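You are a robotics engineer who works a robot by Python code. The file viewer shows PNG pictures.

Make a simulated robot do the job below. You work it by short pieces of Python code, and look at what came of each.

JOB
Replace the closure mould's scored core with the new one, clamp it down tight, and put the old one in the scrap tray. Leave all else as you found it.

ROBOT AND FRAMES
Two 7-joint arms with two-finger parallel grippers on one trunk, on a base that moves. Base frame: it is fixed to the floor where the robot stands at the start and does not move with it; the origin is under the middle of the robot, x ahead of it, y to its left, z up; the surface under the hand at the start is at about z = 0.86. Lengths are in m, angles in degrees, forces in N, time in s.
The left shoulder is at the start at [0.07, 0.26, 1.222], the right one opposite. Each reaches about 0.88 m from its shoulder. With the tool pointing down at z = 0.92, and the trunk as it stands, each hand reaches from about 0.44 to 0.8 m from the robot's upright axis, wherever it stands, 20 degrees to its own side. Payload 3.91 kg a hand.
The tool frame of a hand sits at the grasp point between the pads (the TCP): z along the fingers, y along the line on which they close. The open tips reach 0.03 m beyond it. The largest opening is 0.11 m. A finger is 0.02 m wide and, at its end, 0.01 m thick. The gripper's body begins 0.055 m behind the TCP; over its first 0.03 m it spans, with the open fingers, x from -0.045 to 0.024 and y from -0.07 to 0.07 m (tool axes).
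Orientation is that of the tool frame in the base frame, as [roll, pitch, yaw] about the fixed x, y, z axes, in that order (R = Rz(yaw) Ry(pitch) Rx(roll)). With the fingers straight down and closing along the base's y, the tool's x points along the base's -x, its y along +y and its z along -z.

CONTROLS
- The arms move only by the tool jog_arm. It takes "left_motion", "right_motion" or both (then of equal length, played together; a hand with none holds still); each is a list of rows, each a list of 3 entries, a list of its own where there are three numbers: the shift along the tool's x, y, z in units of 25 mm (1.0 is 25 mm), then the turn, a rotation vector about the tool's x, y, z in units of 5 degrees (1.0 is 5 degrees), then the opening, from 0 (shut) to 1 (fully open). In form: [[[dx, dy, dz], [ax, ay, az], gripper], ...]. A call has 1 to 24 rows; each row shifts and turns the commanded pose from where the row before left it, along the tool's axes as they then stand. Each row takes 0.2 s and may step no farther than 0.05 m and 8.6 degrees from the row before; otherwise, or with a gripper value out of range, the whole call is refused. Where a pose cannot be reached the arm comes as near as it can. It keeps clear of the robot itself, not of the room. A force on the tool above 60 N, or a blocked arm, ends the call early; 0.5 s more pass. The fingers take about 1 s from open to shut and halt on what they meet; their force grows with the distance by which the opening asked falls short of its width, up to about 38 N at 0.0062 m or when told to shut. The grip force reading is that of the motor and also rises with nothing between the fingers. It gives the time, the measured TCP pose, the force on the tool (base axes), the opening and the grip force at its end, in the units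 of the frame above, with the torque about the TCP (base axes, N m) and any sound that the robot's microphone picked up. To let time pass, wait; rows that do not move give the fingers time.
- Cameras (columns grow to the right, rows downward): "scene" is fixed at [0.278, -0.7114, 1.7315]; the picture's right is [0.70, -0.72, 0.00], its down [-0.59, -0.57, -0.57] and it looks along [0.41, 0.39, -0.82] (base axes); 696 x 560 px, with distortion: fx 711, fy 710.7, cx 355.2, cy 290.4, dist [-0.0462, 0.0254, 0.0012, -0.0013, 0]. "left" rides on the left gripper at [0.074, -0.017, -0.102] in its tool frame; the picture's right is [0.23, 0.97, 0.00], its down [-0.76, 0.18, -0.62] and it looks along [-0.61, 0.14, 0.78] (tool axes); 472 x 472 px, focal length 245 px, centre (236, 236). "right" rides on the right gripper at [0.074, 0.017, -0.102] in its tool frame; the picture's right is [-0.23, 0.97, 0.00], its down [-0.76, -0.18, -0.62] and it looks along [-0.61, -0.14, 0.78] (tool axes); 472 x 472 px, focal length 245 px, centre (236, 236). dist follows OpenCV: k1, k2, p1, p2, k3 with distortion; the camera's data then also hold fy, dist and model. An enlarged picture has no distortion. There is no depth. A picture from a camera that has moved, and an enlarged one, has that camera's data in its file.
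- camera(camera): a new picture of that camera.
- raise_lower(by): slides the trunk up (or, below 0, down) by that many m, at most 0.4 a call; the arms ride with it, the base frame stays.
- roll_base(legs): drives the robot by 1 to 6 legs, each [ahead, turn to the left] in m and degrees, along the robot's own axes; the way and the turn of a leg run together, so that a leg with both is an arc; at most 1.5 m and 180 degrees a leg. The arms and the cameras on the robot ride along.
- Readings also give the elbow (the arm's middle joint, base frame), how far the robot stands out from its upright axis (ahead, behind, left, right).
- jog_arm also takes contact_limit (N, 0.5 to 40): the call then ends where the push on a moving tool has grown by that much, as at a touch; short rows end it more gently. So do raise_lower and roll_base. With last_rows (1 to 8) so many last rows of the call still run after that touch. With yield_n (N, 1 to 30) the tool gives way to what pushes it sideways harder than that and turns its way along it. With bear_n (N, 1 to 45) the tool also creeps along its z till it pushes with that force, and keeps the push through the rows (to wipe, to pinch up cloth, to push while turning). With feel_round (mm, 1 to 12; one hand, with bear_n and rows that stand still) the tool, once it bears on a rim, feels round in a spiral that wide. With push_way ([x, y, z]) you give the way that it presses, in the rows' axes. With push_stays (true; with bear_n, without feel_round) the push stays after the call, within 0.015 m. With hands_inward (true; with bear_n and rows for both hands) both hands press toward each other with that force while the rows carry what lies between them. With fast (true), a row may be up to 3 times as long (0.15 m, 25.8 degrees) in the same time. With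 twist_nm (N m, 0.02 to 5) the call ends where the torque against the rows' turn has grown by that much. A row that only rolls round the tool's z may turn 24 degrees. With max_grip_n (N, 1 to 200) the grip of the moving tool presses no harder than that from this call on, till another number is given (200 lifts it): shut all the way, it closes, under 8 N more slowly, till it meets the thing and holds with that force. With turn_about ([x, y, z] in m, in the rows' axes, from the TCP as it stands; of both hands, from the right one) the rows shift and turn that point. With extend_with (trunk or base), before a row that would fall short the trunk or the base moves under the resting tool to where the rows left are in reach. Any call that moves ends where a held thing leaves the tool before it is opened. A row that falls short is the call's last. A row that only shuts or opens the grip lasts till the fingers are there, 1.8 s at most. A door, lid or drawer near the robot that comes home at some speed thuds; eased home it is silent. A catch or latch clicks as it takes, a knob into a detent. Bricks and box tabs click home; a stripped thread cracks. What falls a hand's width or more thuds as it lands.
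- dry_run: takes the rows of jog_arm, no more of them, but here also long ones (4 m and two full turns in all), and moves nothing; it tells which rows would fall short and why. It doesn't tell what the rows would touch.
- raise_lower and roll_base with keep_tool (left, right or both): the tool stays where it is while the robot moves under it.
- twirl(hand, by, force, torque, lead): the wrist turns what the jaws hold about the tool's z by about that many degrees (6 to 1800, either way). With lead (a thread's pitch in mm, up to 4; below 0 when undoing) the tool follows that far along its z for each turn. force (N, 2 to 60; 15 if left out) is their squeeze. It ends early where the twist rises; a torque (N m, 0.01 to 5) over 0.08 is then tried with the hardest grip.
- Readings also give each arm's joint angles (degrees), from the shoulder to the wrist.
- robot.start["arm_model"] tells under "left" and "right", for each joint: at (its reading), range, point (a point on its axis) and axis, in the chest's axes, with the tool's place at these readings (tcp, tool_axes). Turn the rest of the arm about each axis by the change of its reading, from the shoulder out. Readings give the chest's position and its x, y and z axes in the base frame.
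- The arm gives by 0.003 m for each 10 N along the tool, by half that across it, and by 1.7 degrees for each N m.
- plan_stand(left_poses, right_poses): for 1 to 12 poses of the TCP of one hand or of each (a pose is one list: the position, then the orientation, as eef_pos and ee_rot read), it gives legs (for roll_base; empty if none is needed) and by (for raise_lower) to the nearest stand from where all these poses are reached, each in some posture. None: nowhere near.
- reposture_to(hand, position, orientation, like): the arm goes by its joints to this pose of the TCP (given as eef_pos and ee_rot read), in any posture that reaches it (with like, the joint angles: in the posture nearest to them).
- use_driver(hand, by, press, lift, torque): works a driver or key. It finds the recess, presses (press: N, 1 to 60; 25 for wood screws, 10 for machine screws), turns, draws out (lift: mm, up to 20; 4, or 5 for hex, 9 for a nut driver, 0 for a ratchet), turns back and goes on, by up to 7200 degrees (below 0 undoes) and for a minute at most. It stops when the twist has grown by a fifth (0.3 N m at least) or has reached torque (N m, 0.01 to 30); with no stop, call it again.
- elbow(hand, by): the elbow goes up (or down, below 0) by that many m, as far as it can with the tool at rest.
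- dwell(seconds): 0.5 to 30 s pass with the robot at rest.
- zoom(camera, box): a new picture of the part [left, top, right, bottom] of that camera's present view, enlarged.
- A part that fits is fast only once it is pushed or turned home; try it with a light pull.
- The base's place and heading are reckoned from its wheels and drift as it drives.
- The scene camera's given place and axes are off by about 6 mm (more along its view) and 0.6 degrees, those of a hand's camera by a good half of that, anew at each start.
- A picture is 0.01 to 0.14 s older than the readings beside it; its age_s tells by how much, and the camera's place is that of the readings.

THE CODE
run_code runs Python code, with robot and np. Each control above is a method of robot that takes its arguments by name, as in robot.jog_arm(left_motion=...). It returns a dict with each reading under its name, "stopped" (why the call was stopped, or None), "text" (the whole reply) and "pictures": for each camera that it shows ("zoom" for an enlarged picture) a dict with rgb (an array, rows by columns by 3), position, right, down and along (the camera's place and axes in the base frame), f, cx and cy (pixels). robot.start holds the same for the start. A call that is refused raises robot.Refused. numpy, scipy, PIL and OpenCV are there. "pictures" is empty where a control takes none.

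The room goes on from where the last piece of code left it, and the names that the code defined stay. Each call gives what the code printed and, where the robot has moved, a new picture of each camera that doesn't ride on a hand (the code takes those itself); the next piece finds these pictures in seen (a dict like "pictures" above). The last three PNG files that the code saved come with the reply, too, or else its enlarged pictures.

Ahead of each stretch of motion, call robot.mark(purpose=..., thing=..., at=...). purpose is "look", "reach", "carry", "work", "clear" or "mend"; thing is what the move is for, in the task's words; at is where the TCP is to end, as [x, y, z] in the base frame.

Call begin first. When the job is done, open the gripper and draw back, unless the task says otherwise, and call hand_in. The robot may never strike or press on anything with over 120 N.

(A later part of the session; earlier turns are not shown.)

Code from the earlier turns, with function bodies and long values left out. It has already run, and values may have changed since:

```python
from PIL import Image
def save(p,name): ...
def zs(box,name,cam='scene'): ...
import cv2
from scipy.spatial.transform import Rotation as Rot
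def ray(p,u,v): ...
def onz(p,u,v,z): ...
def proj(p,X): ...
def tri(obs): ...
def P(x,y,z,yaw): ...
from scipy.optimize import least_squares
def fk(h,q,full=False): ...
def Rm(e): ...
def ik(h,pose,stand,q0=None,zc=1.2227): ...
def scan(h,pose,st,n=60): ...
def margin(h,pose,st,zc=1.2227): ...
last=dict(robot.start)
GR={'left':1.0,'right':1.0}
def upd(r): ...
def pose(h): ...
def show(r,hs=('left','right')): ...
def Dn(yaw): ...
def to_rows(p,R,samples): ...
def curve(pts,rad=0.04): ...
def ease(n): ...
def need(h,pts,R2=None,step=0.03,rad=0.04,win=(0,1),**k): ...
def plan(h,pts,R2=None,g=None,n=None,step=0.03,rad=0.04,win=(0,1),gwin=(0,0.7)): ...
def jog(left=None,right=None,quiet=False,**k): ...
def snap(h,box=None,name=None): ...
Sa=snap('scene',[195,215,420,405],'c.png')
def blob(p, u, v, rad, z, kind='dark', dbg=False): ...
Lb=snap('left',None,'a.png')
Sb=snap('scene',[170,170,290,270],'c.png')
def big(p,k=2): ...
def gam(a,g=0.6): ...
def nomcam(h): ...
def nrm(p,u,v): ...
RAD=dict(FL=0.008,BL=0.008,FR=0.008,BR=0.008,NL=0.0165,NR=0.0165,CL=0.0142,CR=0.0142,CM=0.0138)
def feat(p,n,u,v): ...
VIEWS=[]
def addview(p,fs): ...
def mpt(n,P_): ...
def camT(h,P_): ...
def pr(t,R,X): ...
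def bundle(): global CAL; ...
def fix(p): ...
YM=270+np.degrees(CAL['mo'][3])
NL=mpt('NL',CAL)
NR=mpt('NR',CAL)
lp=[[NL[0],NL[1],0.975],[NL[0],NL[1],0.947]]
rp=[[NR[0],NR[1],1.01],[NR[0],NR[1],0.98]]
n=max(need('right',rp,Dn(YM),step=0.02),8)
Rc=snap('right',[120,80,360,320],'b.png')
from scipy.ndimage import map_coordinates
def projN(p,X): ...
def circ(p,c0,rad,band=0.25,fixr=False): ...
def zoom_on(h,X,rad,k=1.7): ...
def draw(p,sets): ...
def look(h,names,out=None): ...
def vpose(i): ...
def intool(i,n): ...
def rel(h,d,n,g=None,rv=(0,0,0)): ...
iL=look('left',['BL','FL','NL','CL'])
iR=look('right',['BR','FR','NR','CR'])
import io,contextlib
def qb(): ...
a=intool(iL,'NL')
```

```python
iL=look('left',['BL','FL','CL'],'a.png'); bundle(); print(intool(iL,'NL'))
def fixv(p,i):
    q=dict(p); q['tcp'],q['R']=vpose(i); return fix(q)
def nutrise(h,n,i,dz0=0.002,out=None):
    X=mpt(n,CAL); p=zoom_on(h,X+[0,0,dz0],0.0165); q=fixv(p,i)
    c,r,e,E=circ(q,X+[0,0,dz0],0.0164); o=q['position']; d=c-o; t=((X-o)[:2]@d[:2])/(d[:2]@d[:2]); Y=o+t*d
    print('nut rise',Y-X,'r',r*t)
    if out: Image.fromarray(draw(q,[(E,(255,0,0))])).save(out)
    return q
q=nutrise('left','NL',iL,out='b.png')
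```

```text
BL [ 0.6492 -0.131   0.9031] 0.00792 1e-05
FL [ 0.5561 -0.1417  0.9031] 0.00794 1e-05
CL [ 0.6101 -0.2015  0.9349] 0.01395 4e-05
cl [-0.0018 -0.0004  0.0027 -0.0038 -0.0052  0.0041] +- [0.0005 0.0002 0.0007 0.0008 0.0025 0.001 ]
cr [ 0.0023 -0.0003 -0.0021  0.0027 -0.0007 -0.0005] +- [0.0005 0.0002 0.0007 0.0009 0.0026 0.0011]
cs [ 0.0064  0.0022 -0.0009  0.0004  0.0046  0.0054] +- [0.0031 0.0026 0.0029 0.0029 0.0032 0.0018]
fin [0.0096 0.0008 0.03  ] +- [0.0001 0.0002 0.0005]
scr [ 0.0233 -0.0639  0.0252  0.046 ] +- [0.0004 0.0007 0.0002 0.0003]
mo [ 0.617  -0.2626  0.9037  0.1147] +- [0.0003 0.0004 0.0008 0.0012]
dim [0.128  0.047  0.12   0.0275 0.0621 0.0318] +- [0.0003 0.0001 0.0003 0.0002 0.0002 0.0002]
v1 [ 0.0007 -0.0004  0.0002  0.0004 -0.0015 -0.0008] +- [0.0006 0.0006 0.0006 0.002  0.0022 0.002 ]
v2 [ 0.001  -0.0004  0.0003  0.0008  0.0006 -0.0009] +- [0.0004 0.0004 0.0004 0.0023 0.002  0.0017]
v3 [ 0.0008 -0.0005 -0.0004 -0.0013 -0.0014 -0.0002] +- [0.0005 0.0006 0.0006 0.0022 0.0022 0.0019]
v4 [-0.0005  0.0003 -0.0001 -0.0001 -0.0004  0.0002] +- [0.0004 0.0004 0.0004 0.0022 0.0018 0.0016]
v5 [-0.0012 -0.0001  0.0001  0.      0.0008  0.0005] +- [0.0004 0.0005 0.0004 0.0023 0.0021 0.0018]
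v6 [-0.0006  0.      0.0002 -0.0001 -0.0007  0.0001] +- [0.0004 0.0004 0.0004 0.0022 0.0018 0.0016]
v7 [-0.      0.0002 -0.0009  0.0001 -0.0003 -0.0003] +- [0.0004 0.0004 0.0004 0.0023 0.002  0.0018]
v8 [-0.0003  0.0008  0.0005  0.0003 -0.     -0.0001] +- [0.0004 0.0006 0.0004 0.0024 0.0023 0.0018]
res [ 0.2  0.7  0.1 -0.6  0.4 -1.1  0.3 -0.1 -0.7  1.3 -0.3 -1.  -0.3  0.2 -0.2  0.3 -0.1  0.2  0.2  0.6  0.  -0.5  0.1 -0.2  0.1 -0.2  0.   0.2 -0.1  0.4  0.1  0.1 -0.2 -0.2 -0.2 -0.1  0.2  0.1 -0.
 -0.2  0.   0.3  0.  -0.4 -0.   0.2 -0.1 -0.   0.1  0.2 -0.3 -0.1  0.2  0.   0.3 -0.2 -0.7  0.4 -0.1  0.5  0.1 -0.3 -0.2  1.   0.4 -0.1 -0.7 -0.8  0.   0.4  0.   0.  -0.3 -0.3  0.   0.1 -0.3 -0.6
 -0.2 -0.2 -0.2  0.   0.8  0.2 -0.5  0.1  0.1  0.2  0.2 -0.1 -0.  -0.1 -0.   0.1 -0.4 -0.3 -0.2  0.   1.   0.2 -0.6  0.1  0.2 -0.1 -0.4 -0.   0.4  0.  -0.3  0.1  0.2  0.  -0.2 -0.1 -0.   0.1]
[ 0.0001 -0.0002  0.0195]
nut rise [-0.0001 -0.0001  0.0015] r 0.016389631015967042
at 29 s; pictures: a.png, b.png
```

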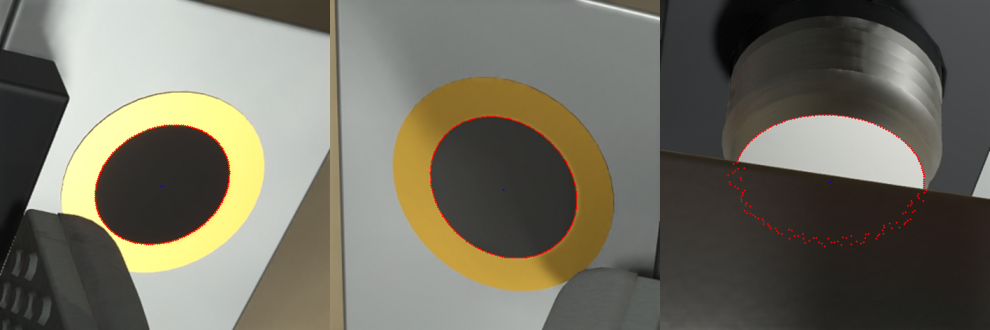

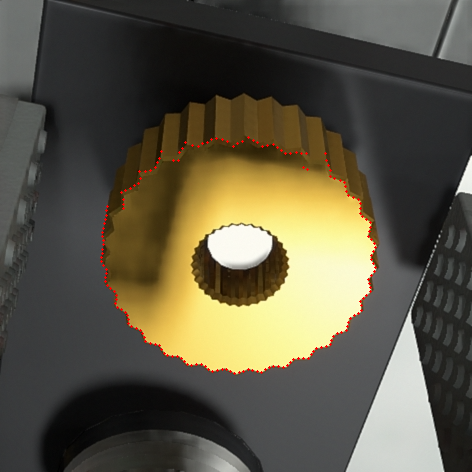

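```python
r=upd(robot.twirl(hand='left',by=-1440,force=20,lead=-1.5)); show(r,['left']); print(r['text'].split('chest axes')[1])
snap('left',None,'a.png'); snap('left',[150,110,330,290],'b.png');
```

```text
t 74.7 stopped: it has come off its thread and is still held
  left [0.6041, -0.1445, 0.9602] [-179.8, 0.6, 127.1] F [-0.2, 0.6, -0.9] M [-0.02, -0.01, 0.0] w 0.0336 gf 18.5 q [97.7, 16.7, -101.2, 103.6, -79.1, 4.7, 147.5]
: [[0.9149, -0.4037, -0.0004], [0.4037, 0.9149, -0.0002], [0.0004, 0.0, 1.0]]
fingers rolled: -1110.0
strokes: 7
stopped: it has come off its thread and is still held
at 75 s; pictures: scene, a.png, b.png
```

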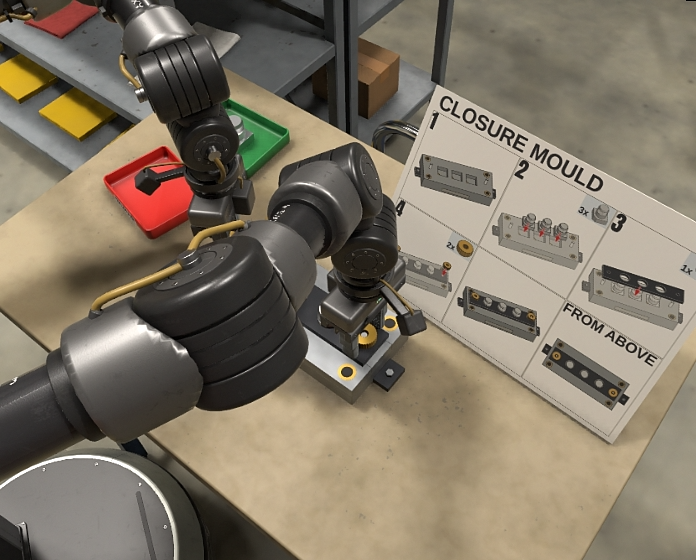

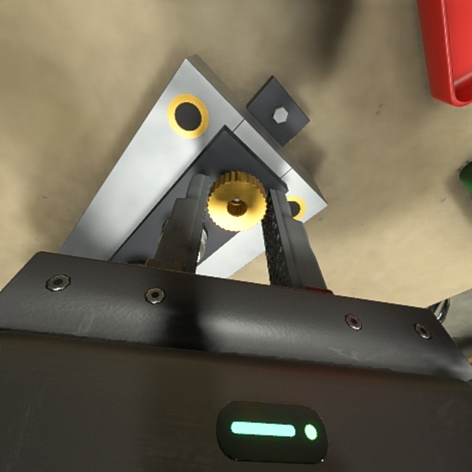

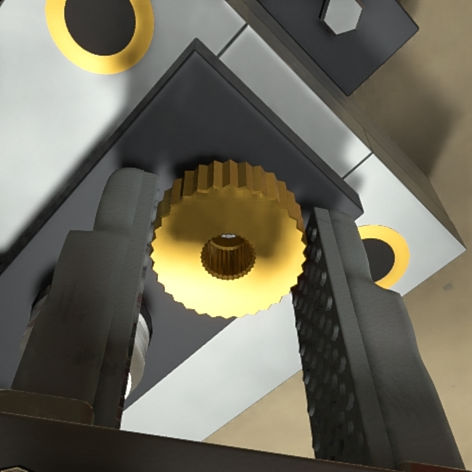

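```python
OFF={'left':pose('left')}
print(intool(iR,'NR'))
robot.mark(purpose='work',thing='right clamp nut',at=[0.6306,-0.381,0.96])
r=upd(robot.twirl(hand='right',by=-1800,force=25,torque=1.5,lead=-1.5)); show(r); print(r['text'].split('chest axes')[1])
snap('right',None,'a.png'); snap('right',[150,110,330,290],'b.png');
```

```text
[ 0.0012 -0.0001  0.0158]
t 147.7 stopped: it has come off its thread and is still held
  left [0.604, -0.1441, 0.9601] [-179.8, 0.5, 127.1] F [0.5, 0.0, -1.0] M [0.0, 0.03, -0.02] w 0.0328 gf 36.8 q [97.7, 16.8, -101.2, 103.7, -79.1, 4.7, 147.5]
  right [0.6316, -0.3823, 0.9585] [179.8, -1.0, 24.6] F [-0.5, -0.1, -1.1] M [-0.01, 0.02, -0.01] w 0.0321 gf 37.7 q [100.0, 4.3, -113.1, 66.3, -72.5, 17.5, -75.5]
: [[0.9149, -0.4037, -0.0004], [0.4037, 0.9149, 0.0], [0.0004, -0.0002, 1.0]]
fingers rolled: -1547.0
strokes: 11
stopped: it has come off its thread and is still held
at 148 s; pictures: scene, a.png, b.png
```

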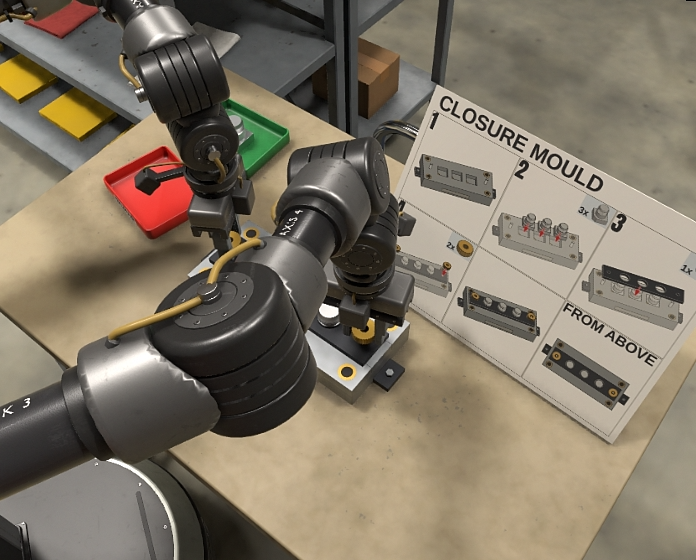

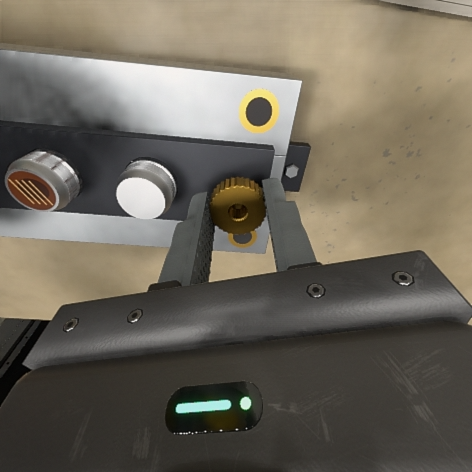

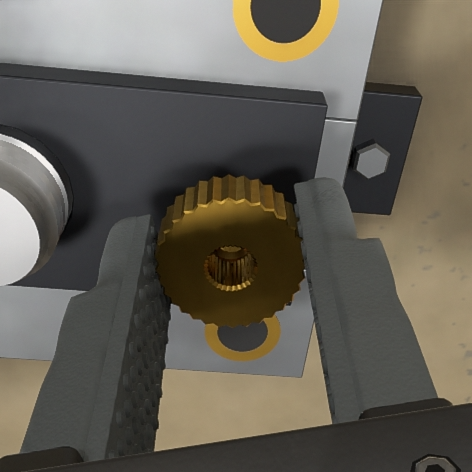

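```python
OFF['right']=pose('right'); GR['left']=0.0; GR['right']=0.0
iR=look('right',['BR','FR','CR']); qb(); print(intool(iR,'NR'),CAL['cr'],CAL['mo'])
# table height from the mould's lower front right corner
Sq=fix(Sa); top=onz(Sq,478,521,CAL['mo'][2]); o,d=ray(Sq,476,560); t=((top-o)[:2]@d[:2])/(d[:2]@d[:2]); print('table?',o+t*d,top)
Rq=fix(Rc); top=onz(Rq,399,61,CAL['mo'][2]); o,d=ray(Rq,370,35); t=((top-o)[:2]@d[:2])/(d[:2]@d[:2]); print('table?',o+t*d,top)
pl,_=pose('left'); prr,_=pose('right')
PL=np.array([0.49,-0.135]); PRt=np.array([0.515,-0.40])
lp=[pl+[0,0,0.03],[*PL,0.985],[*PL,0.912]]; rp=[prr+[0,0,0.03],[*PRt,0.985],[*PRt,0.912]]
n=max(need('left',lp,Dn(70),win=(0.15,0.9)),need('right',rp,Dn(-30),win=(0.15,0.9)))
rl=plan('left',lp,Dn(70),n=n,win=(0.15,0.9),rad=0.03); rr=plan('right',rp,Dn(-30),n=n,win=(0.15,0.9),rad=0.03)
print(n,np.array([x[0] for x in rl[:4]])*25); print(robot.dry_run(left_motion=rl,right_motion=rr)['text'])
```

```text
BR [ 0.6788 -0.3852  0.9037] 0.00799 1e-05
FR [ 0.5854 -0.3959  0.9037] 0.00797 2e-05
CR [ 0.6243 -0.3249  0.9355] 0.01406 2e-05
[-0.0009 -0.      0.027 ] [ 0.0024 -0.0003 -0.0021  0.0027 -0.0014 -0.0004] [ 0.6171 -0.2627  0.9038  0.1148]
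table? [ 0.5684 -0.4187  0.8644] [ 0.5692 -0.4196  0.9038]
table? [ 0.5708 -0.4176  0.8584] [ 0.5712 -0.4172  0.9038]
11 [[ -0.0738  -0.0295  -8.4512]
 [  2.7348  -3.2802 -15.5513]
 [ 13.409  -15.1334  -4.8386]
 [ 12.1954 -17.2359   0.7495]]
every row is in reach
at 148 s; pictures: scene, 112_zoom.png, 114_zoom.png, 116_zoom.png
```

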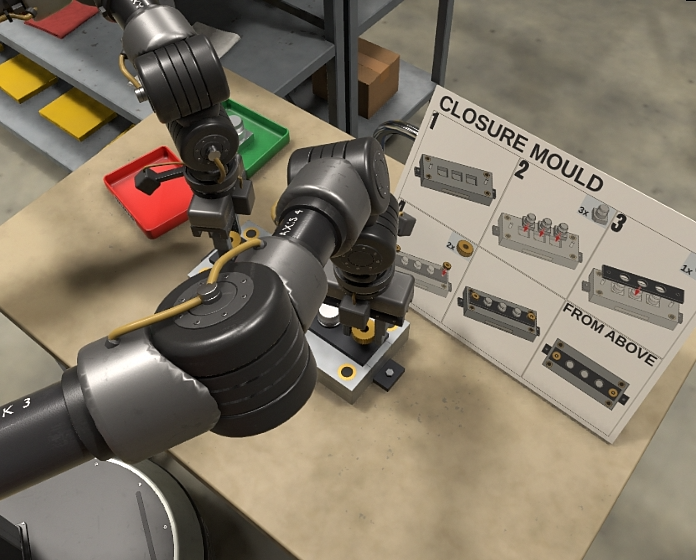

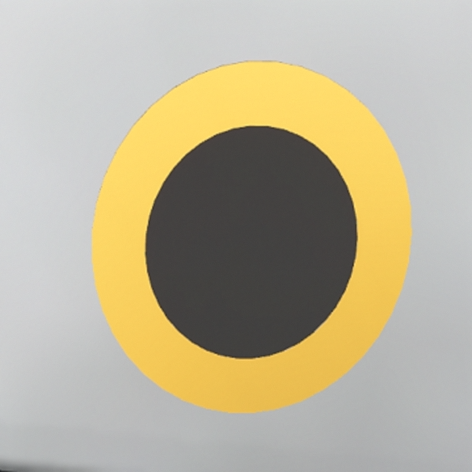

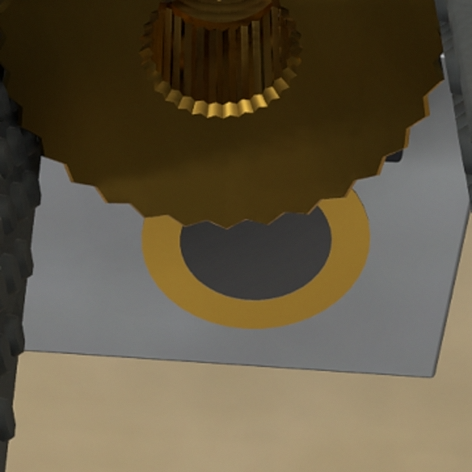

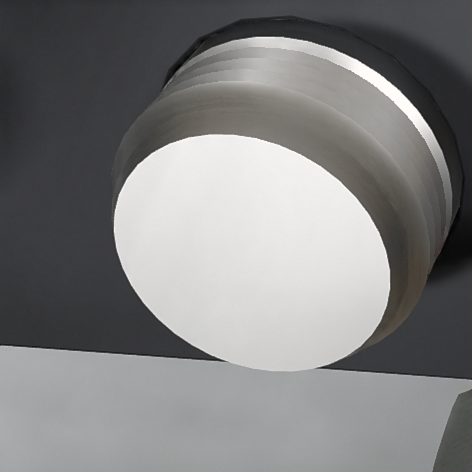

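```python
lp=[pl+[0,0,0.04],[*PL,0.985],[*PL,0.908]]; rp=[prr+[0,0,0.04],[*PRt,0.985],[*PRt,0.908]]
n=13
robot.mark(purpose='carry',thing='clamp nuts',at=[*PL,0.898])
r=jog(left=plan('left',lp,Dn(70),n=n,win=(0.15,0.9),rad=0.03),right=plan('right',rp,Dn(-30),n=n,win=(0.15,0.9),rad=0.03))
def lin(h,d,n,g=None): return [[(np.array(d)/n/0.025).tolist(),[0,0,0],GR[h] if g is None else g] for i in range(n)]
if not r['stopped']:
    jog(left=lin('left',[0,0,0.016],10),contact_limit=3)
    robot.mark(purpose='carry',thing='right clamp nut',at=[*PRt,0.898])
    jog(right=lin('right',[0,0,0.016],10),contact_limit=3)
snap('left',[150,110,330,290],'a.png'); snap('right',[150,110,330,290],'b.png');
```

```text
t 150.7 stopped: None
  left [0.4889, -0.1344, 0.9075] [-179.9, 0.0, 69.9] F [-0.1, -0.1, -0.7] M [-0.02, 0.02, -0.03] w 0.0328 gf 37.0 q [99.5, 7.3, -114.2, 121.5, -65.4, -3.3, 115.2]
  right [0.5127, -0.4002, 0.9078] [179.9, 0.3, -30.0] F [0.0, -0.4, -1.1] M [-0.03, -0.01, 0.05] w 0.0321 gf 37.8 q [98.2, 19.5, -114.5, 99.3, -67.4, 4.4, -4.9]
t 153.3 stopped: stopped in row 10 (left hand): the force on the tool changed by as much as was asked; the commanded pose now lies on the row's line, as far along as the tool got
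  left [0.4891, -0.1334, 0.8942] [-179.9, 0.0, 70.0] F [-0.2, -0.4, 0.0] M [0.01, -0.01, 0.01] w 0.0328 gf 36.5 q [97.9, 7.1, -115.0, 120.5, -65.2, -4.9, 114.3]
t 156.1 stopped: stopped in row 10 (right hand): the force on the tool changed by as much as was asked; the commanded pose now lies on the row's line, as far along as the tool got
  right [0.5138, -0.4008, 0.8931] [179.9, 0.2, -29.9] F [0.0, 0.0, 1.0] M [-0.02, -0.03, 0.01] w 0.0321 gf 38.3 q [96.6, 19.3, -115.1, 98.3, -66.5, 3.1, -5.7]
at 156 s; pictures: scene, a.png, b.png
```

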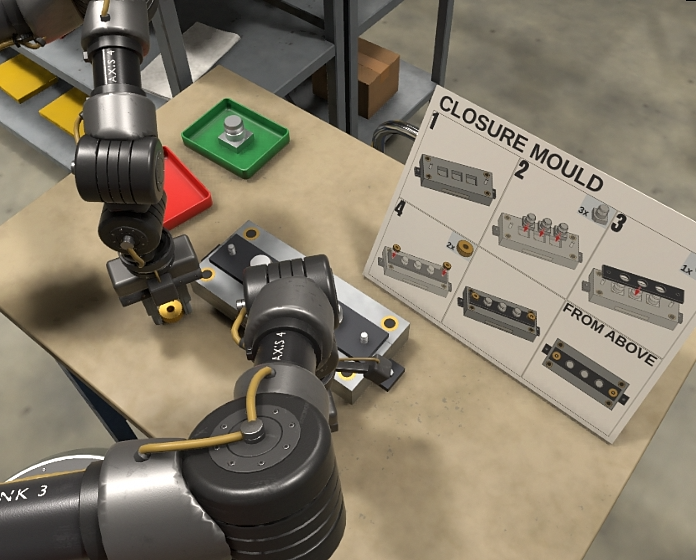

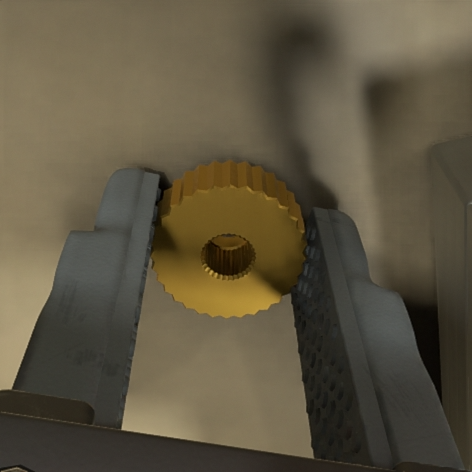

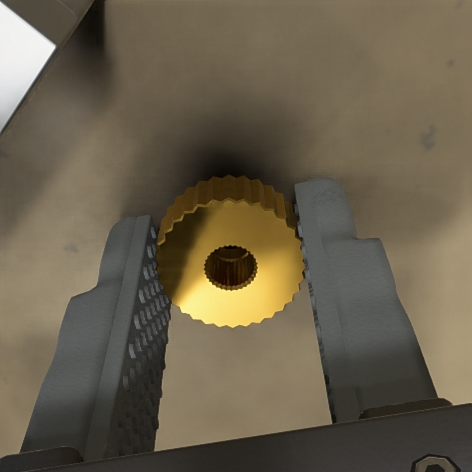

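```python
PUT={h:pose(h) for h in ('left','right')}
CM=mpt('CM',CAL); YM=270+np.degrees(CAL['mo'][3])
pl,_=pose('left'); prr,_=pose('right')
Z0=[[0,0,0],[0,0,0]]
robot.mark(purpose='clear',thing='clamp nuts',at=[0.50,-0.10,1.0])
jog(left=[Z0+[0.4]],right=[Z0+[0.4]])
lp=[pl+[0,0,0.06],[0.505,-0.10,1.0]]; rp=[prr+[0,0,0.10],[CM[0],CM[1],1.0],[CM[0],CM[1],0.978]]
n=need('right',rp,Dn(YM),win=(0.15,0.9))
rl=plan('left',lp,Dn(45),g=0.5,n=n,win=(0.4,1),gwin=(0.5,1)); rr=plan('right',rp,Dn(YM),g=0.72,n=n,win=(0.15,0.9),gwin=(0.2,0.8))
print(robot.dry_run(left_motion=rl,right_motion=rr)['text'])
robot.mark(purpose='reach',thing='clamp plate',at=[CM[0],CM[1],0.9355])
jog(left=rl,right=rr)
Rd=snap('right',None,'a.png'); Rd1=snap('right',[100,30,380,310],'b.png'); snap('left',None,'c.png');
```

```text
t 156.7 stopped: None
  left [0.4893, -0.1335, 0.894] [-179.9, 0.0, 70.0] F [-0.5, 1.0, 0.0] M [0.01, -0.02, -0.01] w 0.044 gf 0.0 q [97.8, 7.2, -115.0, 120.5, -65.2, -4.9, 114.3]
  right [0.5139, -0.3991, 0.8934] [179.9, 0.2, -29.9] F [-0.1, -0.2, 0.1] M [-0.01, 0.0, -0.02] w 0.044 gf 0.0 q [96.5, 19.3, -115.0, 98.5, -66.6, 3.0, -5.5]
every row is in reach
t 159.5 stopped: None
  left [0.507, -0.0978, 1.0012] [179.8, 0.3, 45.0] F [0.4, 0.5, -0.5] M [-0.01, 0.01, -0.03] w 0.0543 gf 0.0 q [111.3, 15.7, -108.0, 129.9, -67.5, 8.1, 91.3]
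  right [0.6178, -0.2634, 0.9772] [-179.9, 0.3, -83.3] F [0.1, -0.6, 0.6] M [-0.02, 0.01, -0.01] w 0.0801 gf 0.1 q [103.9, -5.8, -112.5, 73.1, -70.6, 20.2, 49.1]
at 160 s; pictures: scene, a.png, b.png, c.png
```

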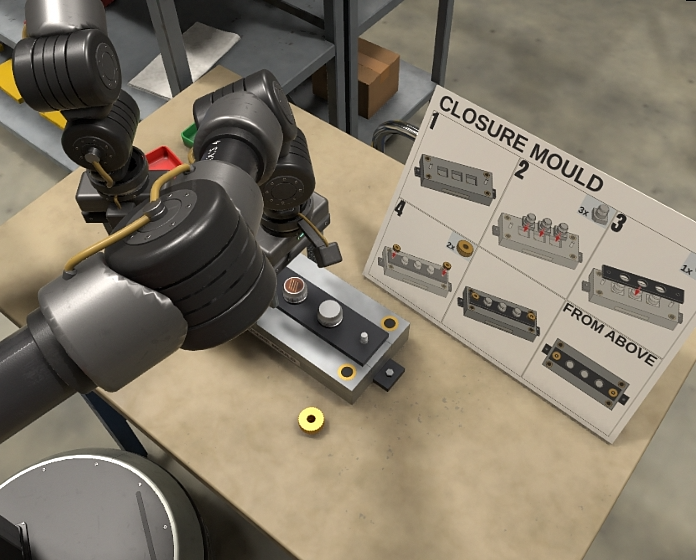

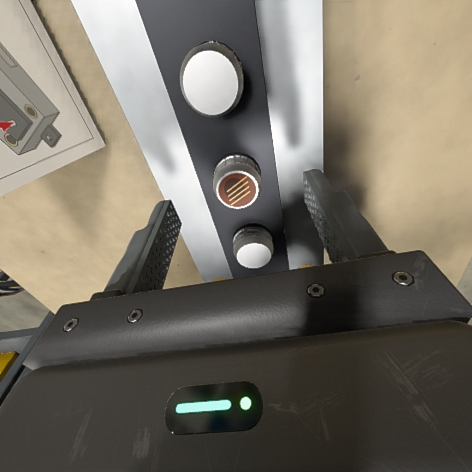

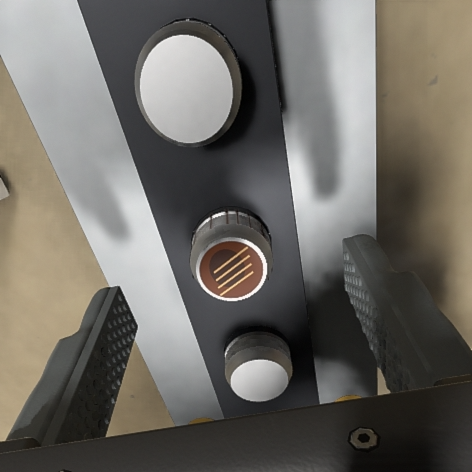

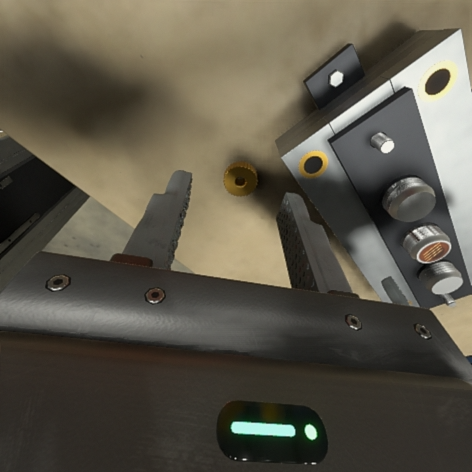

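```python
RAD['CM']=0.0141
iR=look('right',['CR','CM','CL'],'a.png'); iL=look('left',['FL','BL','CL','CR']); qb()
t,R=vpose(iR); print(intool(iR,'CM'),t,Rot.from_matrix(R).as_euler('xyz',degrees=True),CAL['mo'],np.degrees(CAL['mo'][3]),CAL['dim'])
Ls=snap('left',[320,80,430,190],'b.png'); Ss=snap('scene',[335,310,405,370],'c.png')
q=fixv(Rd1,iR)
for z in (0.9135,):
    print([ (R.T@(onz(q,*uv,z)-t)) for uv in [(76,0),(222,418),(267,0),(318,400)]])
```

```text
CR [ 0.6253 -0.3247  0.9356] 0.01395 1e-05
CM [ 0.6182 -0.2634  0.9356] 0.01394 2e-05
CL [ 0.6112 -0.2021  0.9356] 0.01395 1e-05
FL [ 0.5569 -0.1396  0.9038] 0.00798 1e-05
BL [ 0.6507 -0.1287  0.9038] 0.00798 1e-05
CL [ 0.6115 -0.2001  0.9356] 0.01407 2e-05
CR [ 0.6259 -0.3238  0.9356] 0.0141 2e-05
[-0.0002 -0.0004  0.0425] [ 0.6169 -0.263   0.9777] [-179.9212    0.3287  -83.3009] [ 0.6173 -0.2625  0.9035  0.1146] 6.568097690814307 [0.1282 0.0471 0.1202 0.0275 0.0621 0.0318]
[array([ 0.0911, -0.0292,  0.0638]), array([-0.1085, -0.0307,  0.0649]), array([0.0777, 0.0288, 0.0638]), array([-0.1057,  0.0277,  0.0648])]
at 160 s; pictures: a.png, b.png, c.png
```

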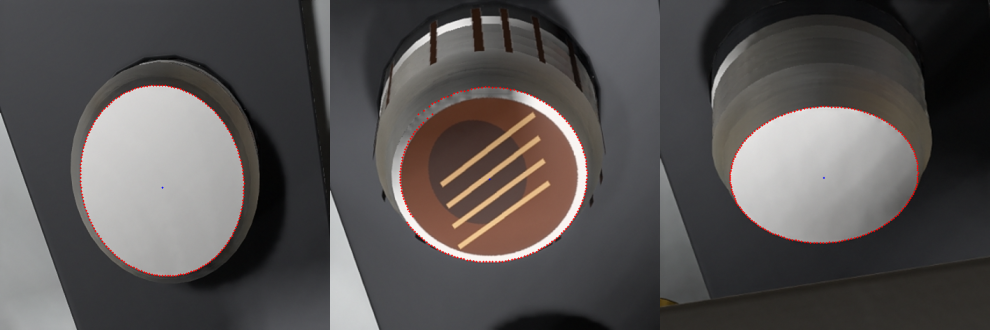

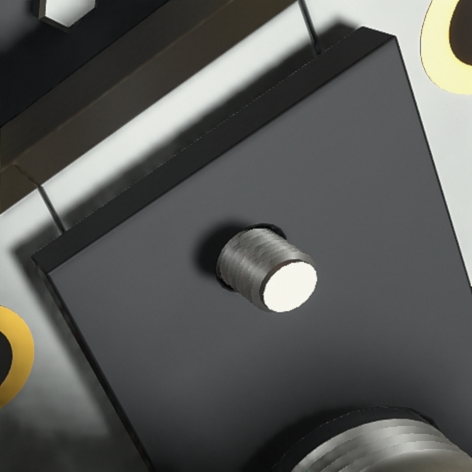

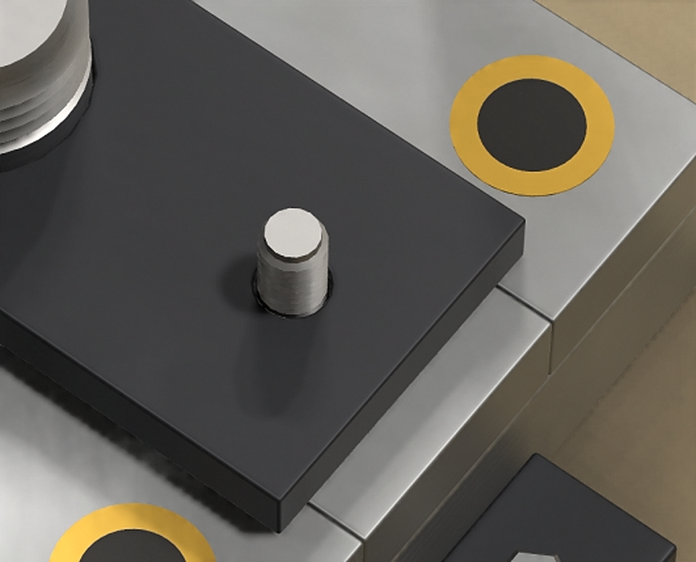

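```python
robot.mark(purpose='reach',thing='clamp plate',at=[0.6173,-0.2625,0.935])
rv=np.degrees(Rot.from_matrix(R.T@Dn(276.5)).as_rotvec()); print(rv)
jog(right=rel('right',[-0.0002,-0.0006,0.0427],6,0.64,rv))
iR=look('right',['CM','CL','CR']); qb(); print(intool(iR,'CM'))
Re=snap('right',None,'a.png'); snap('left',[330,130,472,340],'b.png');
```

```text
[-0.0782  0.3288  0.1989]
t 161.1 stopped: None
  right [0.6172, -0.2641, 0.9362] [179.9, -0.4, -83.8] F [-0.9, 0.4, -0.3] M [-0.03, -0.01, 0.0] w 0.0702 gf 0.0 q [99.6, -6.8, -114.6, 71.1, -68.8, 16.9, 49.0]
CM [ 0.6162 -0.2618  0.9353] 0.01333 0.00022
CL [ 0.6092 -0.1999  0.9353] 0.01436 0.00074
CR [ 0.6239 -0.3244  0.9353] 0.0141 1e-05
[-0.0015  0.0006 -0.    ]
at 161 s; pictures: scene, a.png, b.png
```

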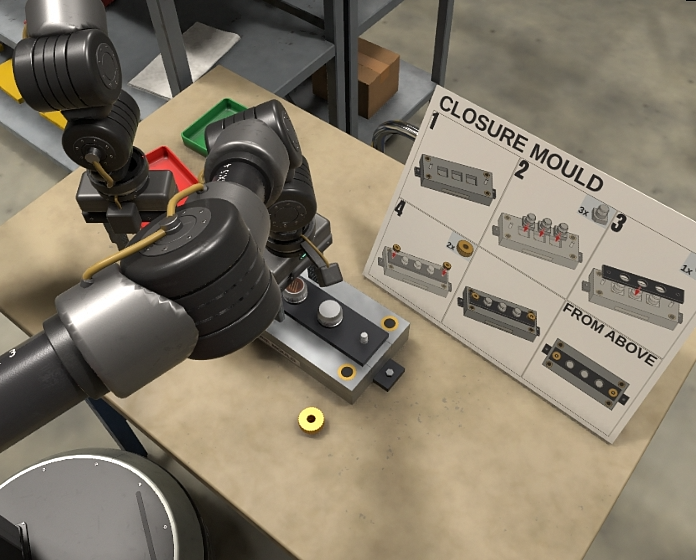

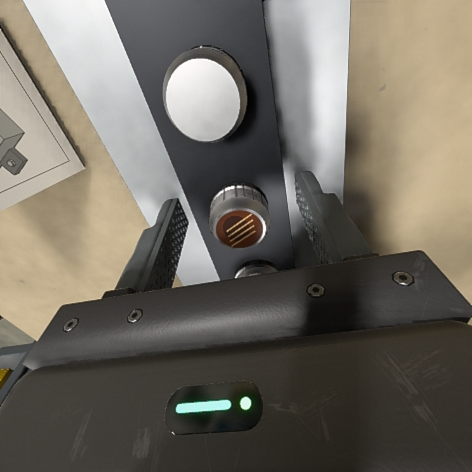

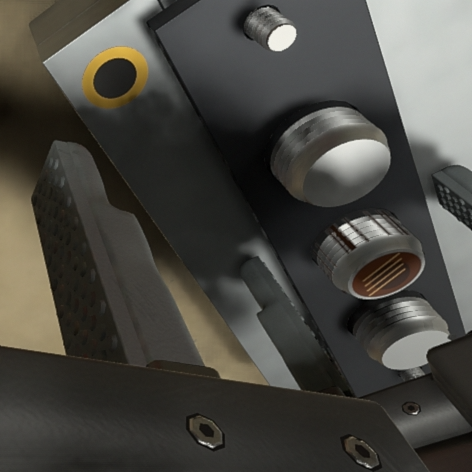

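```python
VIEWS.pop(); qb()
jog(right=[Z0+[0.0]]*3)
PLG=pose('right')
Rg=snap('right',None,'a.png'); Rg1=snap('right',[140,30,270,160],'b.png'); Rg2=snap('right',[185,160,295,270],'c.png')
print(last.get('right_mean force'))
```

```text
t 162.3 stopped: None
  right [0.6171, -0.2644, 0.9361] [179.9, -0.3, -83.7] F [-1.8, -0.3, 0.7] M [0.29, -0.16, 0.03] w 0.0577 gf 38.1 q [99.6, -6.9, -114.6, 71.0, -68.9, 17.0, 48.9]
[-0.47, -0.08, 0.21]
at 162 s; pictures: scene, a.png, b.png, c.png
```

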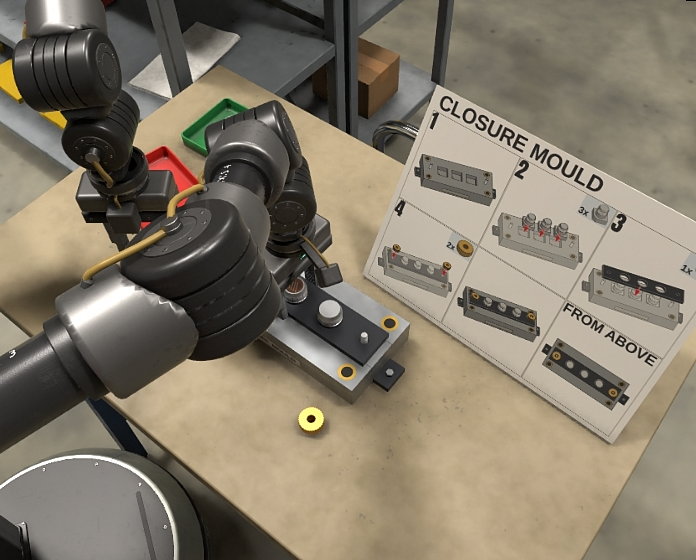

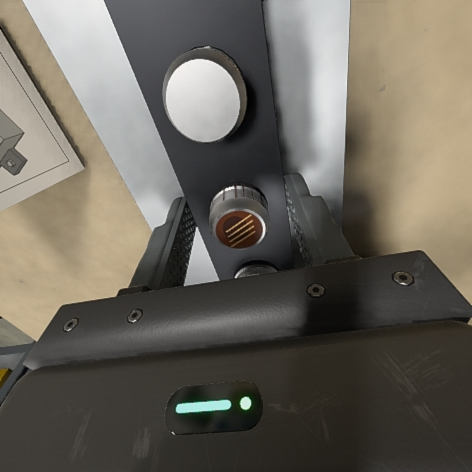

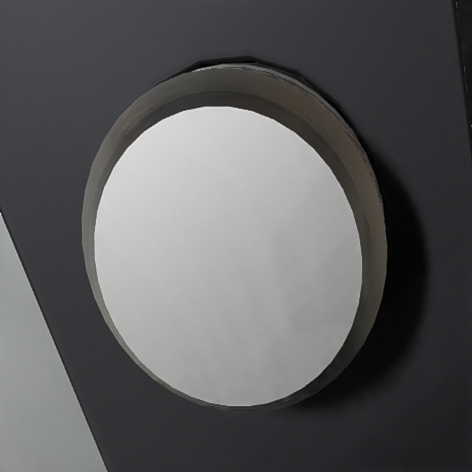

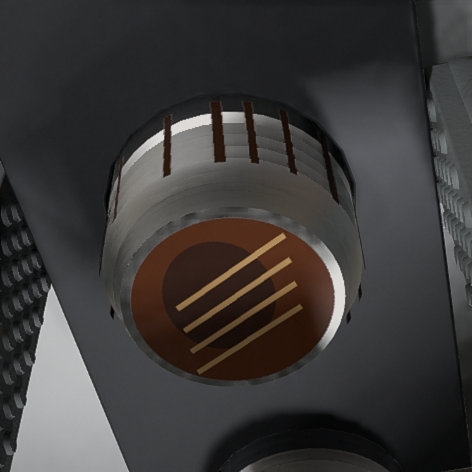

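```python
robot.mark(purpose='carry',thing='clamp plate',at=[0.617,-0.264,0.982])
_,R=pose('right')
r=jog(right=rel('right',R.T@np.array([0,0,0.046]),10),contact_limit=30)
Rh=snap('right',None,'a.png'); snap('left',[290,60,472,330],'b.png'); snap('scene',[260,250,410,380],'c.png');
```

```text
t 165.4 stopped: None
  right [0.6177, -0.263, 0.9816] [179.8, -0.3, -83.7] F [-0.3, -0.4, -10.5] M [-0.02, 0.0, 0.0] w 0.0576 gf 38.0 q [104.6, -6.3, -112.6, 72.8, -71.3, 20.7, 49.5]
at 165 s; pictures: scene, a.png, b.png, c.png
```

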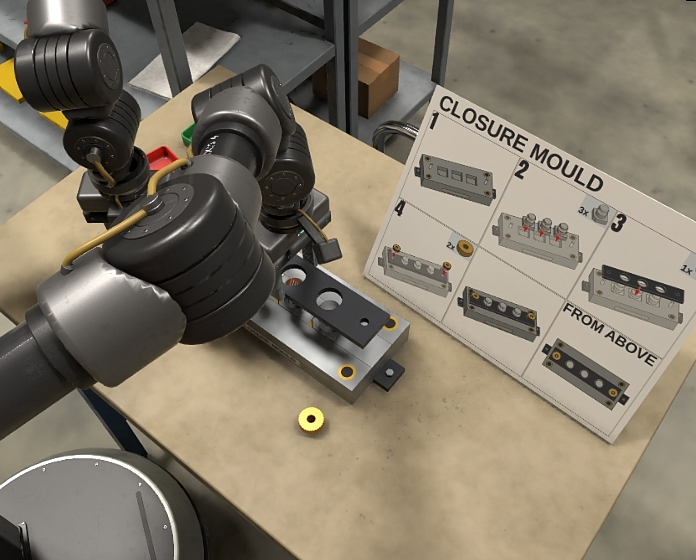

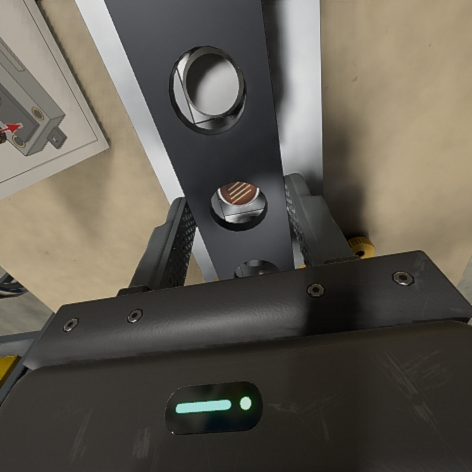

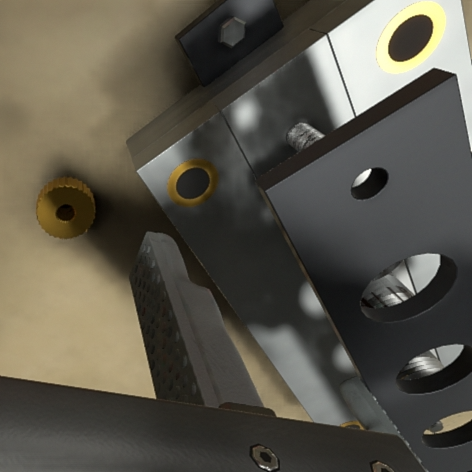

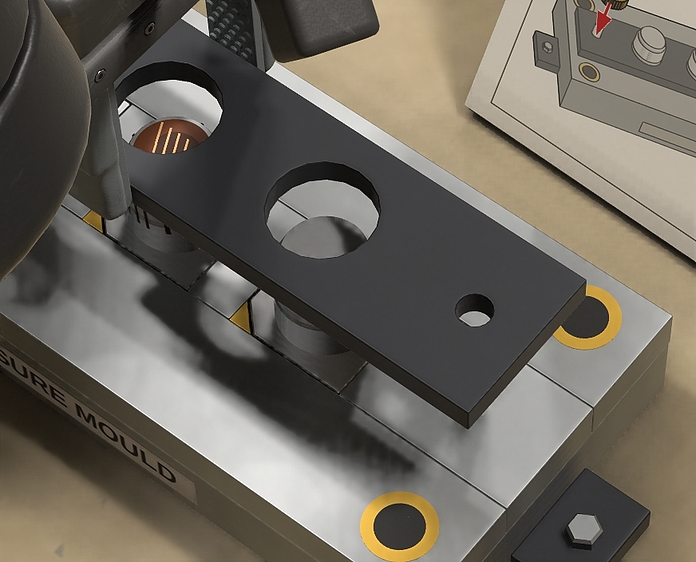

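```python
PLUP=pose('right'); Rh1=snap('right',[140,30,270,160]); Rh2=snap('right',[185,160,295,270])
CM=mpt('CM',CAL); YC=np.degrees(CAL['mo'][3])
lp=[[CM[0],CM[1],1.01],[CM[0],CM[1],0.98]]; rp=[[0.575,-0.57,0.99]]
n=14
rl=plan('left',lp,Dn(YC),g=0.5,n=n); rr=plan('right',rp,None,n=n); PLROWS=rr
print(robot.dry_run(left_motion=rl,right_motion=rr)['text'])
robot.mark(purpose='reach',thing='scored core',at=[CM[0],CM[1],0.94])
jog(left=rl,right=rr)
Ld=snap('left',None,'a.png'); Ld1=snap('left',[175,110,305,240],'b.png'); snap('scene',[235,235,365,345],'c.png');
```

```text
every row is in reach
t 169.4 stopped: None
  left [0.615, -0.2615, 0.9804] [-179.5, 0.3, 6.4] F [0.1, 0.5, -0.2] M [0.01, -0.02, 0.04] w 0.0543 gf 0.1 q [108.8, -4.8, -120.3, 78.7, -62.4, 24.7, 24.6]
  right [0.5744, -0.5696, 0.9892] [179.8, -0.3, -83.8] F [-0.4, 0.1, -9.9] M [-0.06, -0.01, 0.01] w 0.0576 gf 38.0 q [107.8, 21.4, -126.4, 68.6, -68.1, 25.6, 16.9]
at 169 s; pictures: scene, a.png, b.png, c.png
```

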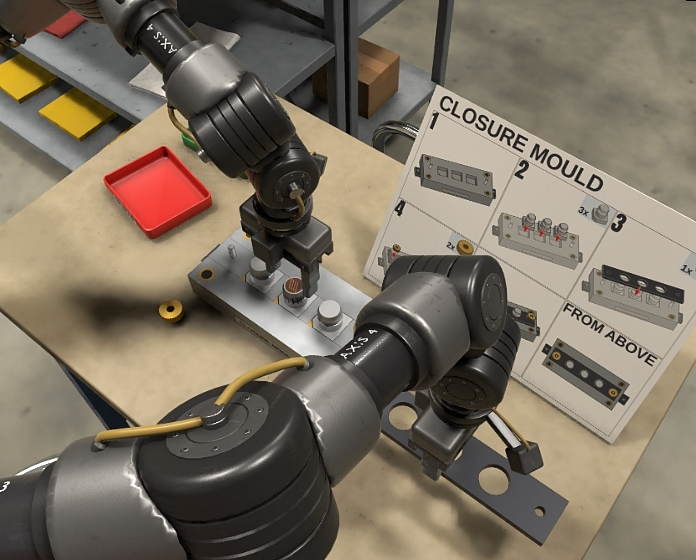

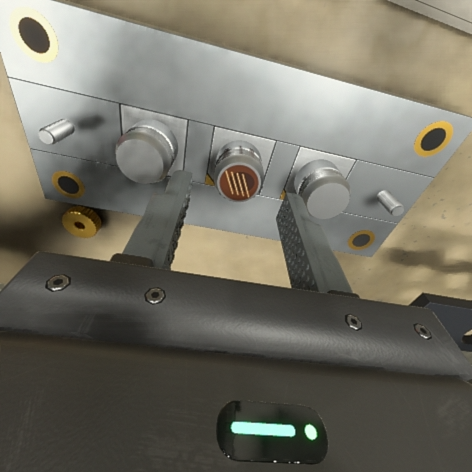

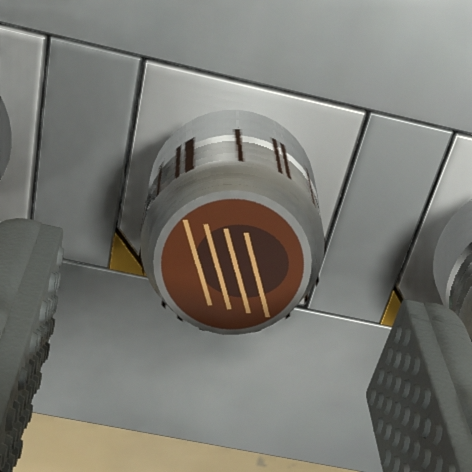

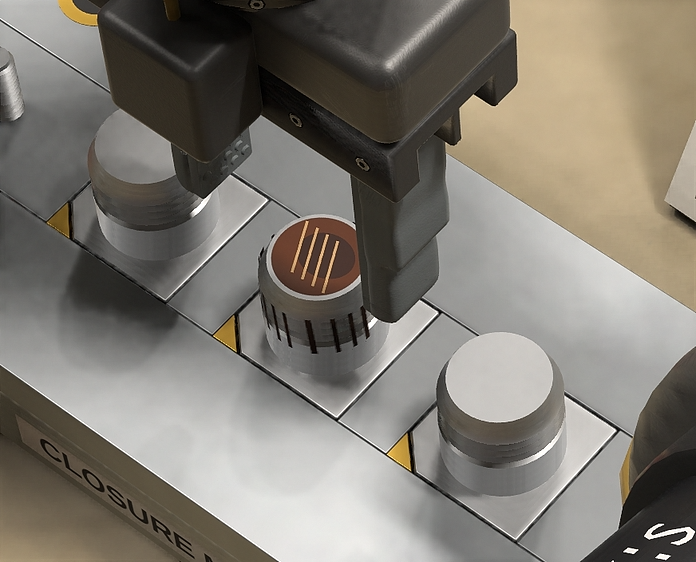

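```python
iL=look('left',['FL','BL','FR','BR','CL','CR'],'a.png'); qb(); iLd=iL
t,R=vpose(iL); print(intool(iL,'CM'),t,Rot.from_matrix(R).as_euler('xyz',degrees=True),CAL['mo'],np.degrees(CAL['mo'][3]),CAL['dim'],CAL['cl'])
def ortho(q,c,yaw,half=0.035,res=0.0001):
    # view from above onto the plane through c; up = +x of the yawed frame, left = +y
    n=int(2*half/res); a=half-(np.arange(n)+0.5)*res; X,Y=np.meshgrid(a,a,indexing='ij')
    W=Rot.from_euler('z',yaw,degrees=True).apply(np.c_[X.ravel(),Y.ravel(),np.zeros(n*n)])+c
    uv=projN(q,W).reshape(n,n,2).astype(np.float32)
    return cv2.remap(np.asarray(q['rgb']).astype(np.uint8),uv[...,0],uv[...,1],cv2.INTER_CUBIC)
Ld2=snap('left',[195,115,290,210])
o=ortho(fixv(Ld2,iL),CAL['mo'][:3],np.degrees(CAL['mo'][3])); Image.fromarray(o).save('b.png')
```

```text
FL [ 0.5547 -0.1398  0.9035] 0.00796 2e-05
BL [ 0.6485 -0.1292  0.9035] 0.00797 1e-05
FR [ 0.5841 -0.395   0.9035] 0.00798 2e-05
BR [ 0.6778 -0.3839  0.9035] 0.00797 1e-05
CL [ 0.6094 -0.2002  0.9353] 0.01406 3e-05
CR [ 0.6236 -0.3237  0.9353] 0.01405 2e-05
[0.0017 0.001  0.0449] [ 0.6156 -0.262   0.9802] [-179.5075    0.192     6.3961] [ 0.6172 -0.2624  0.9035  0.1146] 6.56452515464953 [0.1282 0.0471 0.1202 0.0276 0.0621 0.0318] [-0.0017 -0.0003  0.0028 -0.0037 -0.0057  0.0043]
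at 169 s; pictures: a.png, b.png
```

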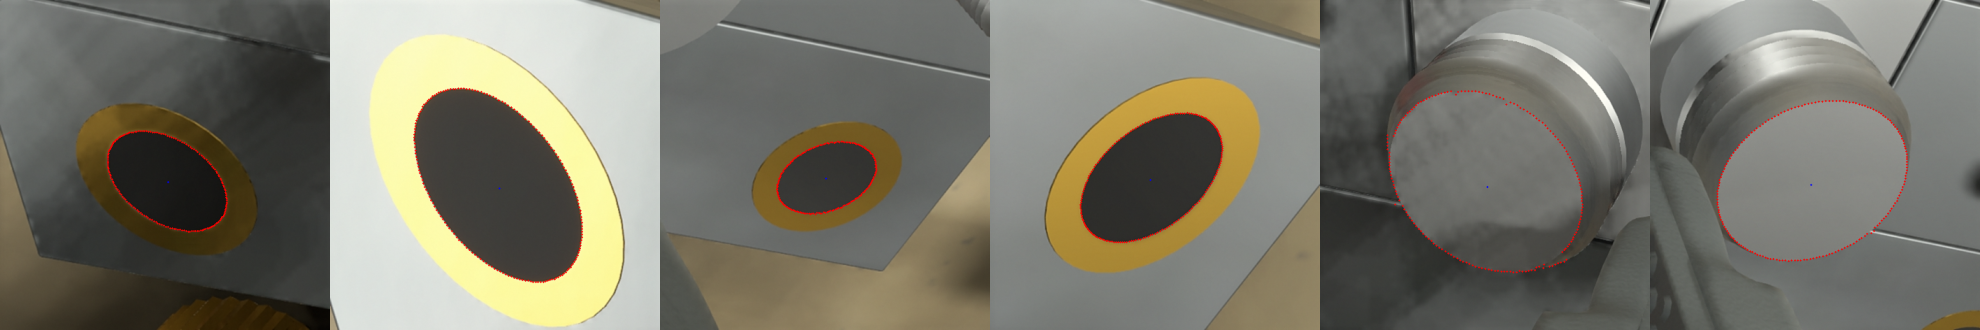

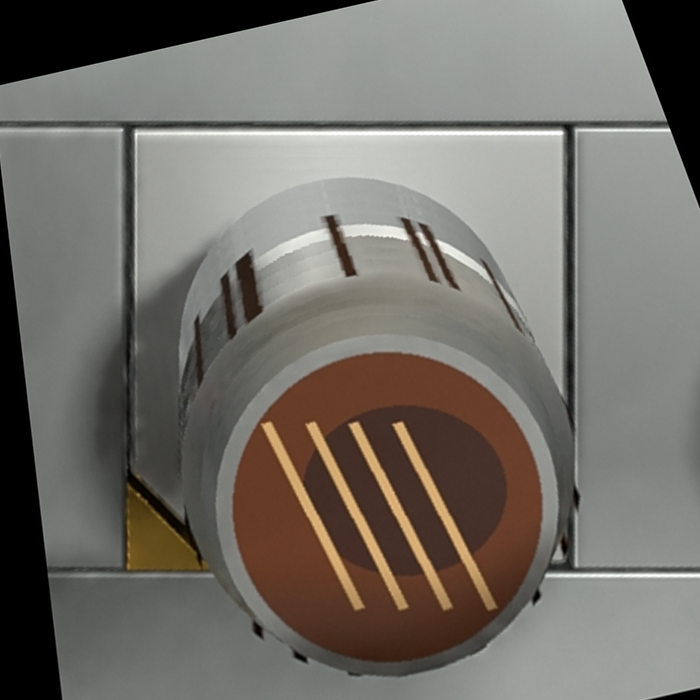

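```python
YC=np.degrees(CAL['mo'][3]); CM=mpt('CM',CAL)
rv=np.degrees(Rot.from_matrix(R.T@Dn(YC)).as_rotvec())*0.8; d=R.T@(np.array([CM[0],CM[1],0.9415])-t); print(rv,d)
rows=rel('left',d,6,0.39,rv)
for x in rows: x[2]=0.39
jog(left=rows)
Le=snap('left',None,'a.png')
print([(n,proj(fix(Le),mpt(n,CAL)).round()) for n in ('FL','BL','FR','BR','CL','CR','CM')])
```

```text
[-0.3942  0.153  -0.1354] [0.0017 0.001  0.0387]
t 170.9 stopped: None
  left [0.6178, -0.2632, 0.9429] [-179.9, 0.0, 6.4] F [-0.1, -0.2, 0.2] M [-0.01, -0.04, 0.06] w 0.0431 gf 0.0 q [104.6, -5.3, -121.8, 77.2, -60.6, 21.2, 24.2]
[('FL', array([ 36., 213.])), ('BL', array([-25.,  40.])), ('FR', array([375., 270.])), ('BR', array([466., 162.])), ('CL', array([113., 196.])), ('CR', array([342., 238.])), ('CM', array([235., 218.]))]
at 171 s; pictures: scene, a.png
```

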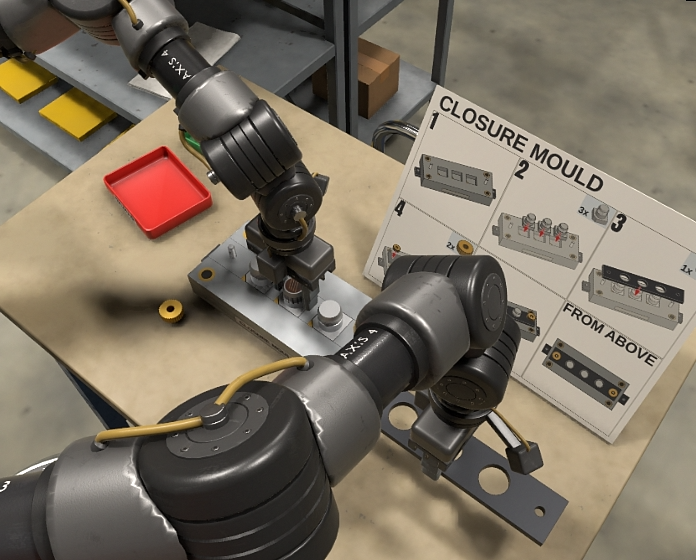

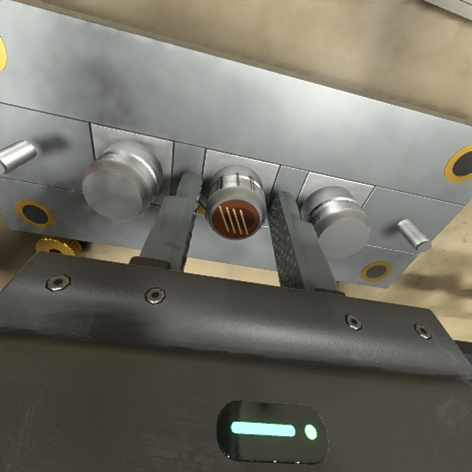

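```python
r=jog(left=[Z0+[0.0]]*2)
iSeat=look('left',['FL','FR','BR','CL','CR']); qb(); t,R=vpose(iSeat)
print(intool(iSeat,'CM'),t,Rot.from_matrix(R).as_euler('xyz',degrees=True))
SEAT=pose('left'); Lseat=snap('left',[180,135,295,250],'a.png')
robot.mark(purpose='carry',thing='scored core',at=[0.617,-0.2625,0.968])
r=jog(left=rel('left',R.T@np.array([0,0,0.026]),6),contact_limit=25)
Lup=snap('left',[180,135,295,250],'b.png'); snap('scene',[255,245,335,325],'c.png');
```

```text
t 171.9 stopped: None
  left [0.6181, -0.2625, 0.942] [180.0, -0.3, 6.6] F [0.7, -1.6, 0.3] M [-0.05, 0.05, 0.03] w 0.0334 gf 37.5 q [104.7, -5.0, -121.6, 77.8, -60.5, 20.6, 24.5]
FL [ 0.5552 -0.1406  0.9035] 0.00795 2e-05
FR [ 0.5854 -0.3953  0.9035] 0.00795 2e-05
BR [ 0.6789 -0.3842  0.9035] 0.00798 1e-05
CL [ 0.61   -0.2008  0.9352] 0.01403 3e-05
CR [ 0.6245 -0.3242  0.9352] 0.01401 2e-05
[-0.0009 -0.0001  0.0067] [ 0.6181 -0.2624  0.9419] [179.9564  -0.3383   6.4768]
t 173.7 stopped: None
  left [0.6179, -0.2633, 0.9682] [-179.9, -0.3, 6.5] F [0.1, 0.5, -6.4] M [-0.01, -0.03, 0.01] w 0.0334 gf 37.4 q [107.2, -4.7, -120.2, 78.4, -62.2, 22.7, 24.4]
at 174 s; pictures: scene, a.png, b.png, c.png
```

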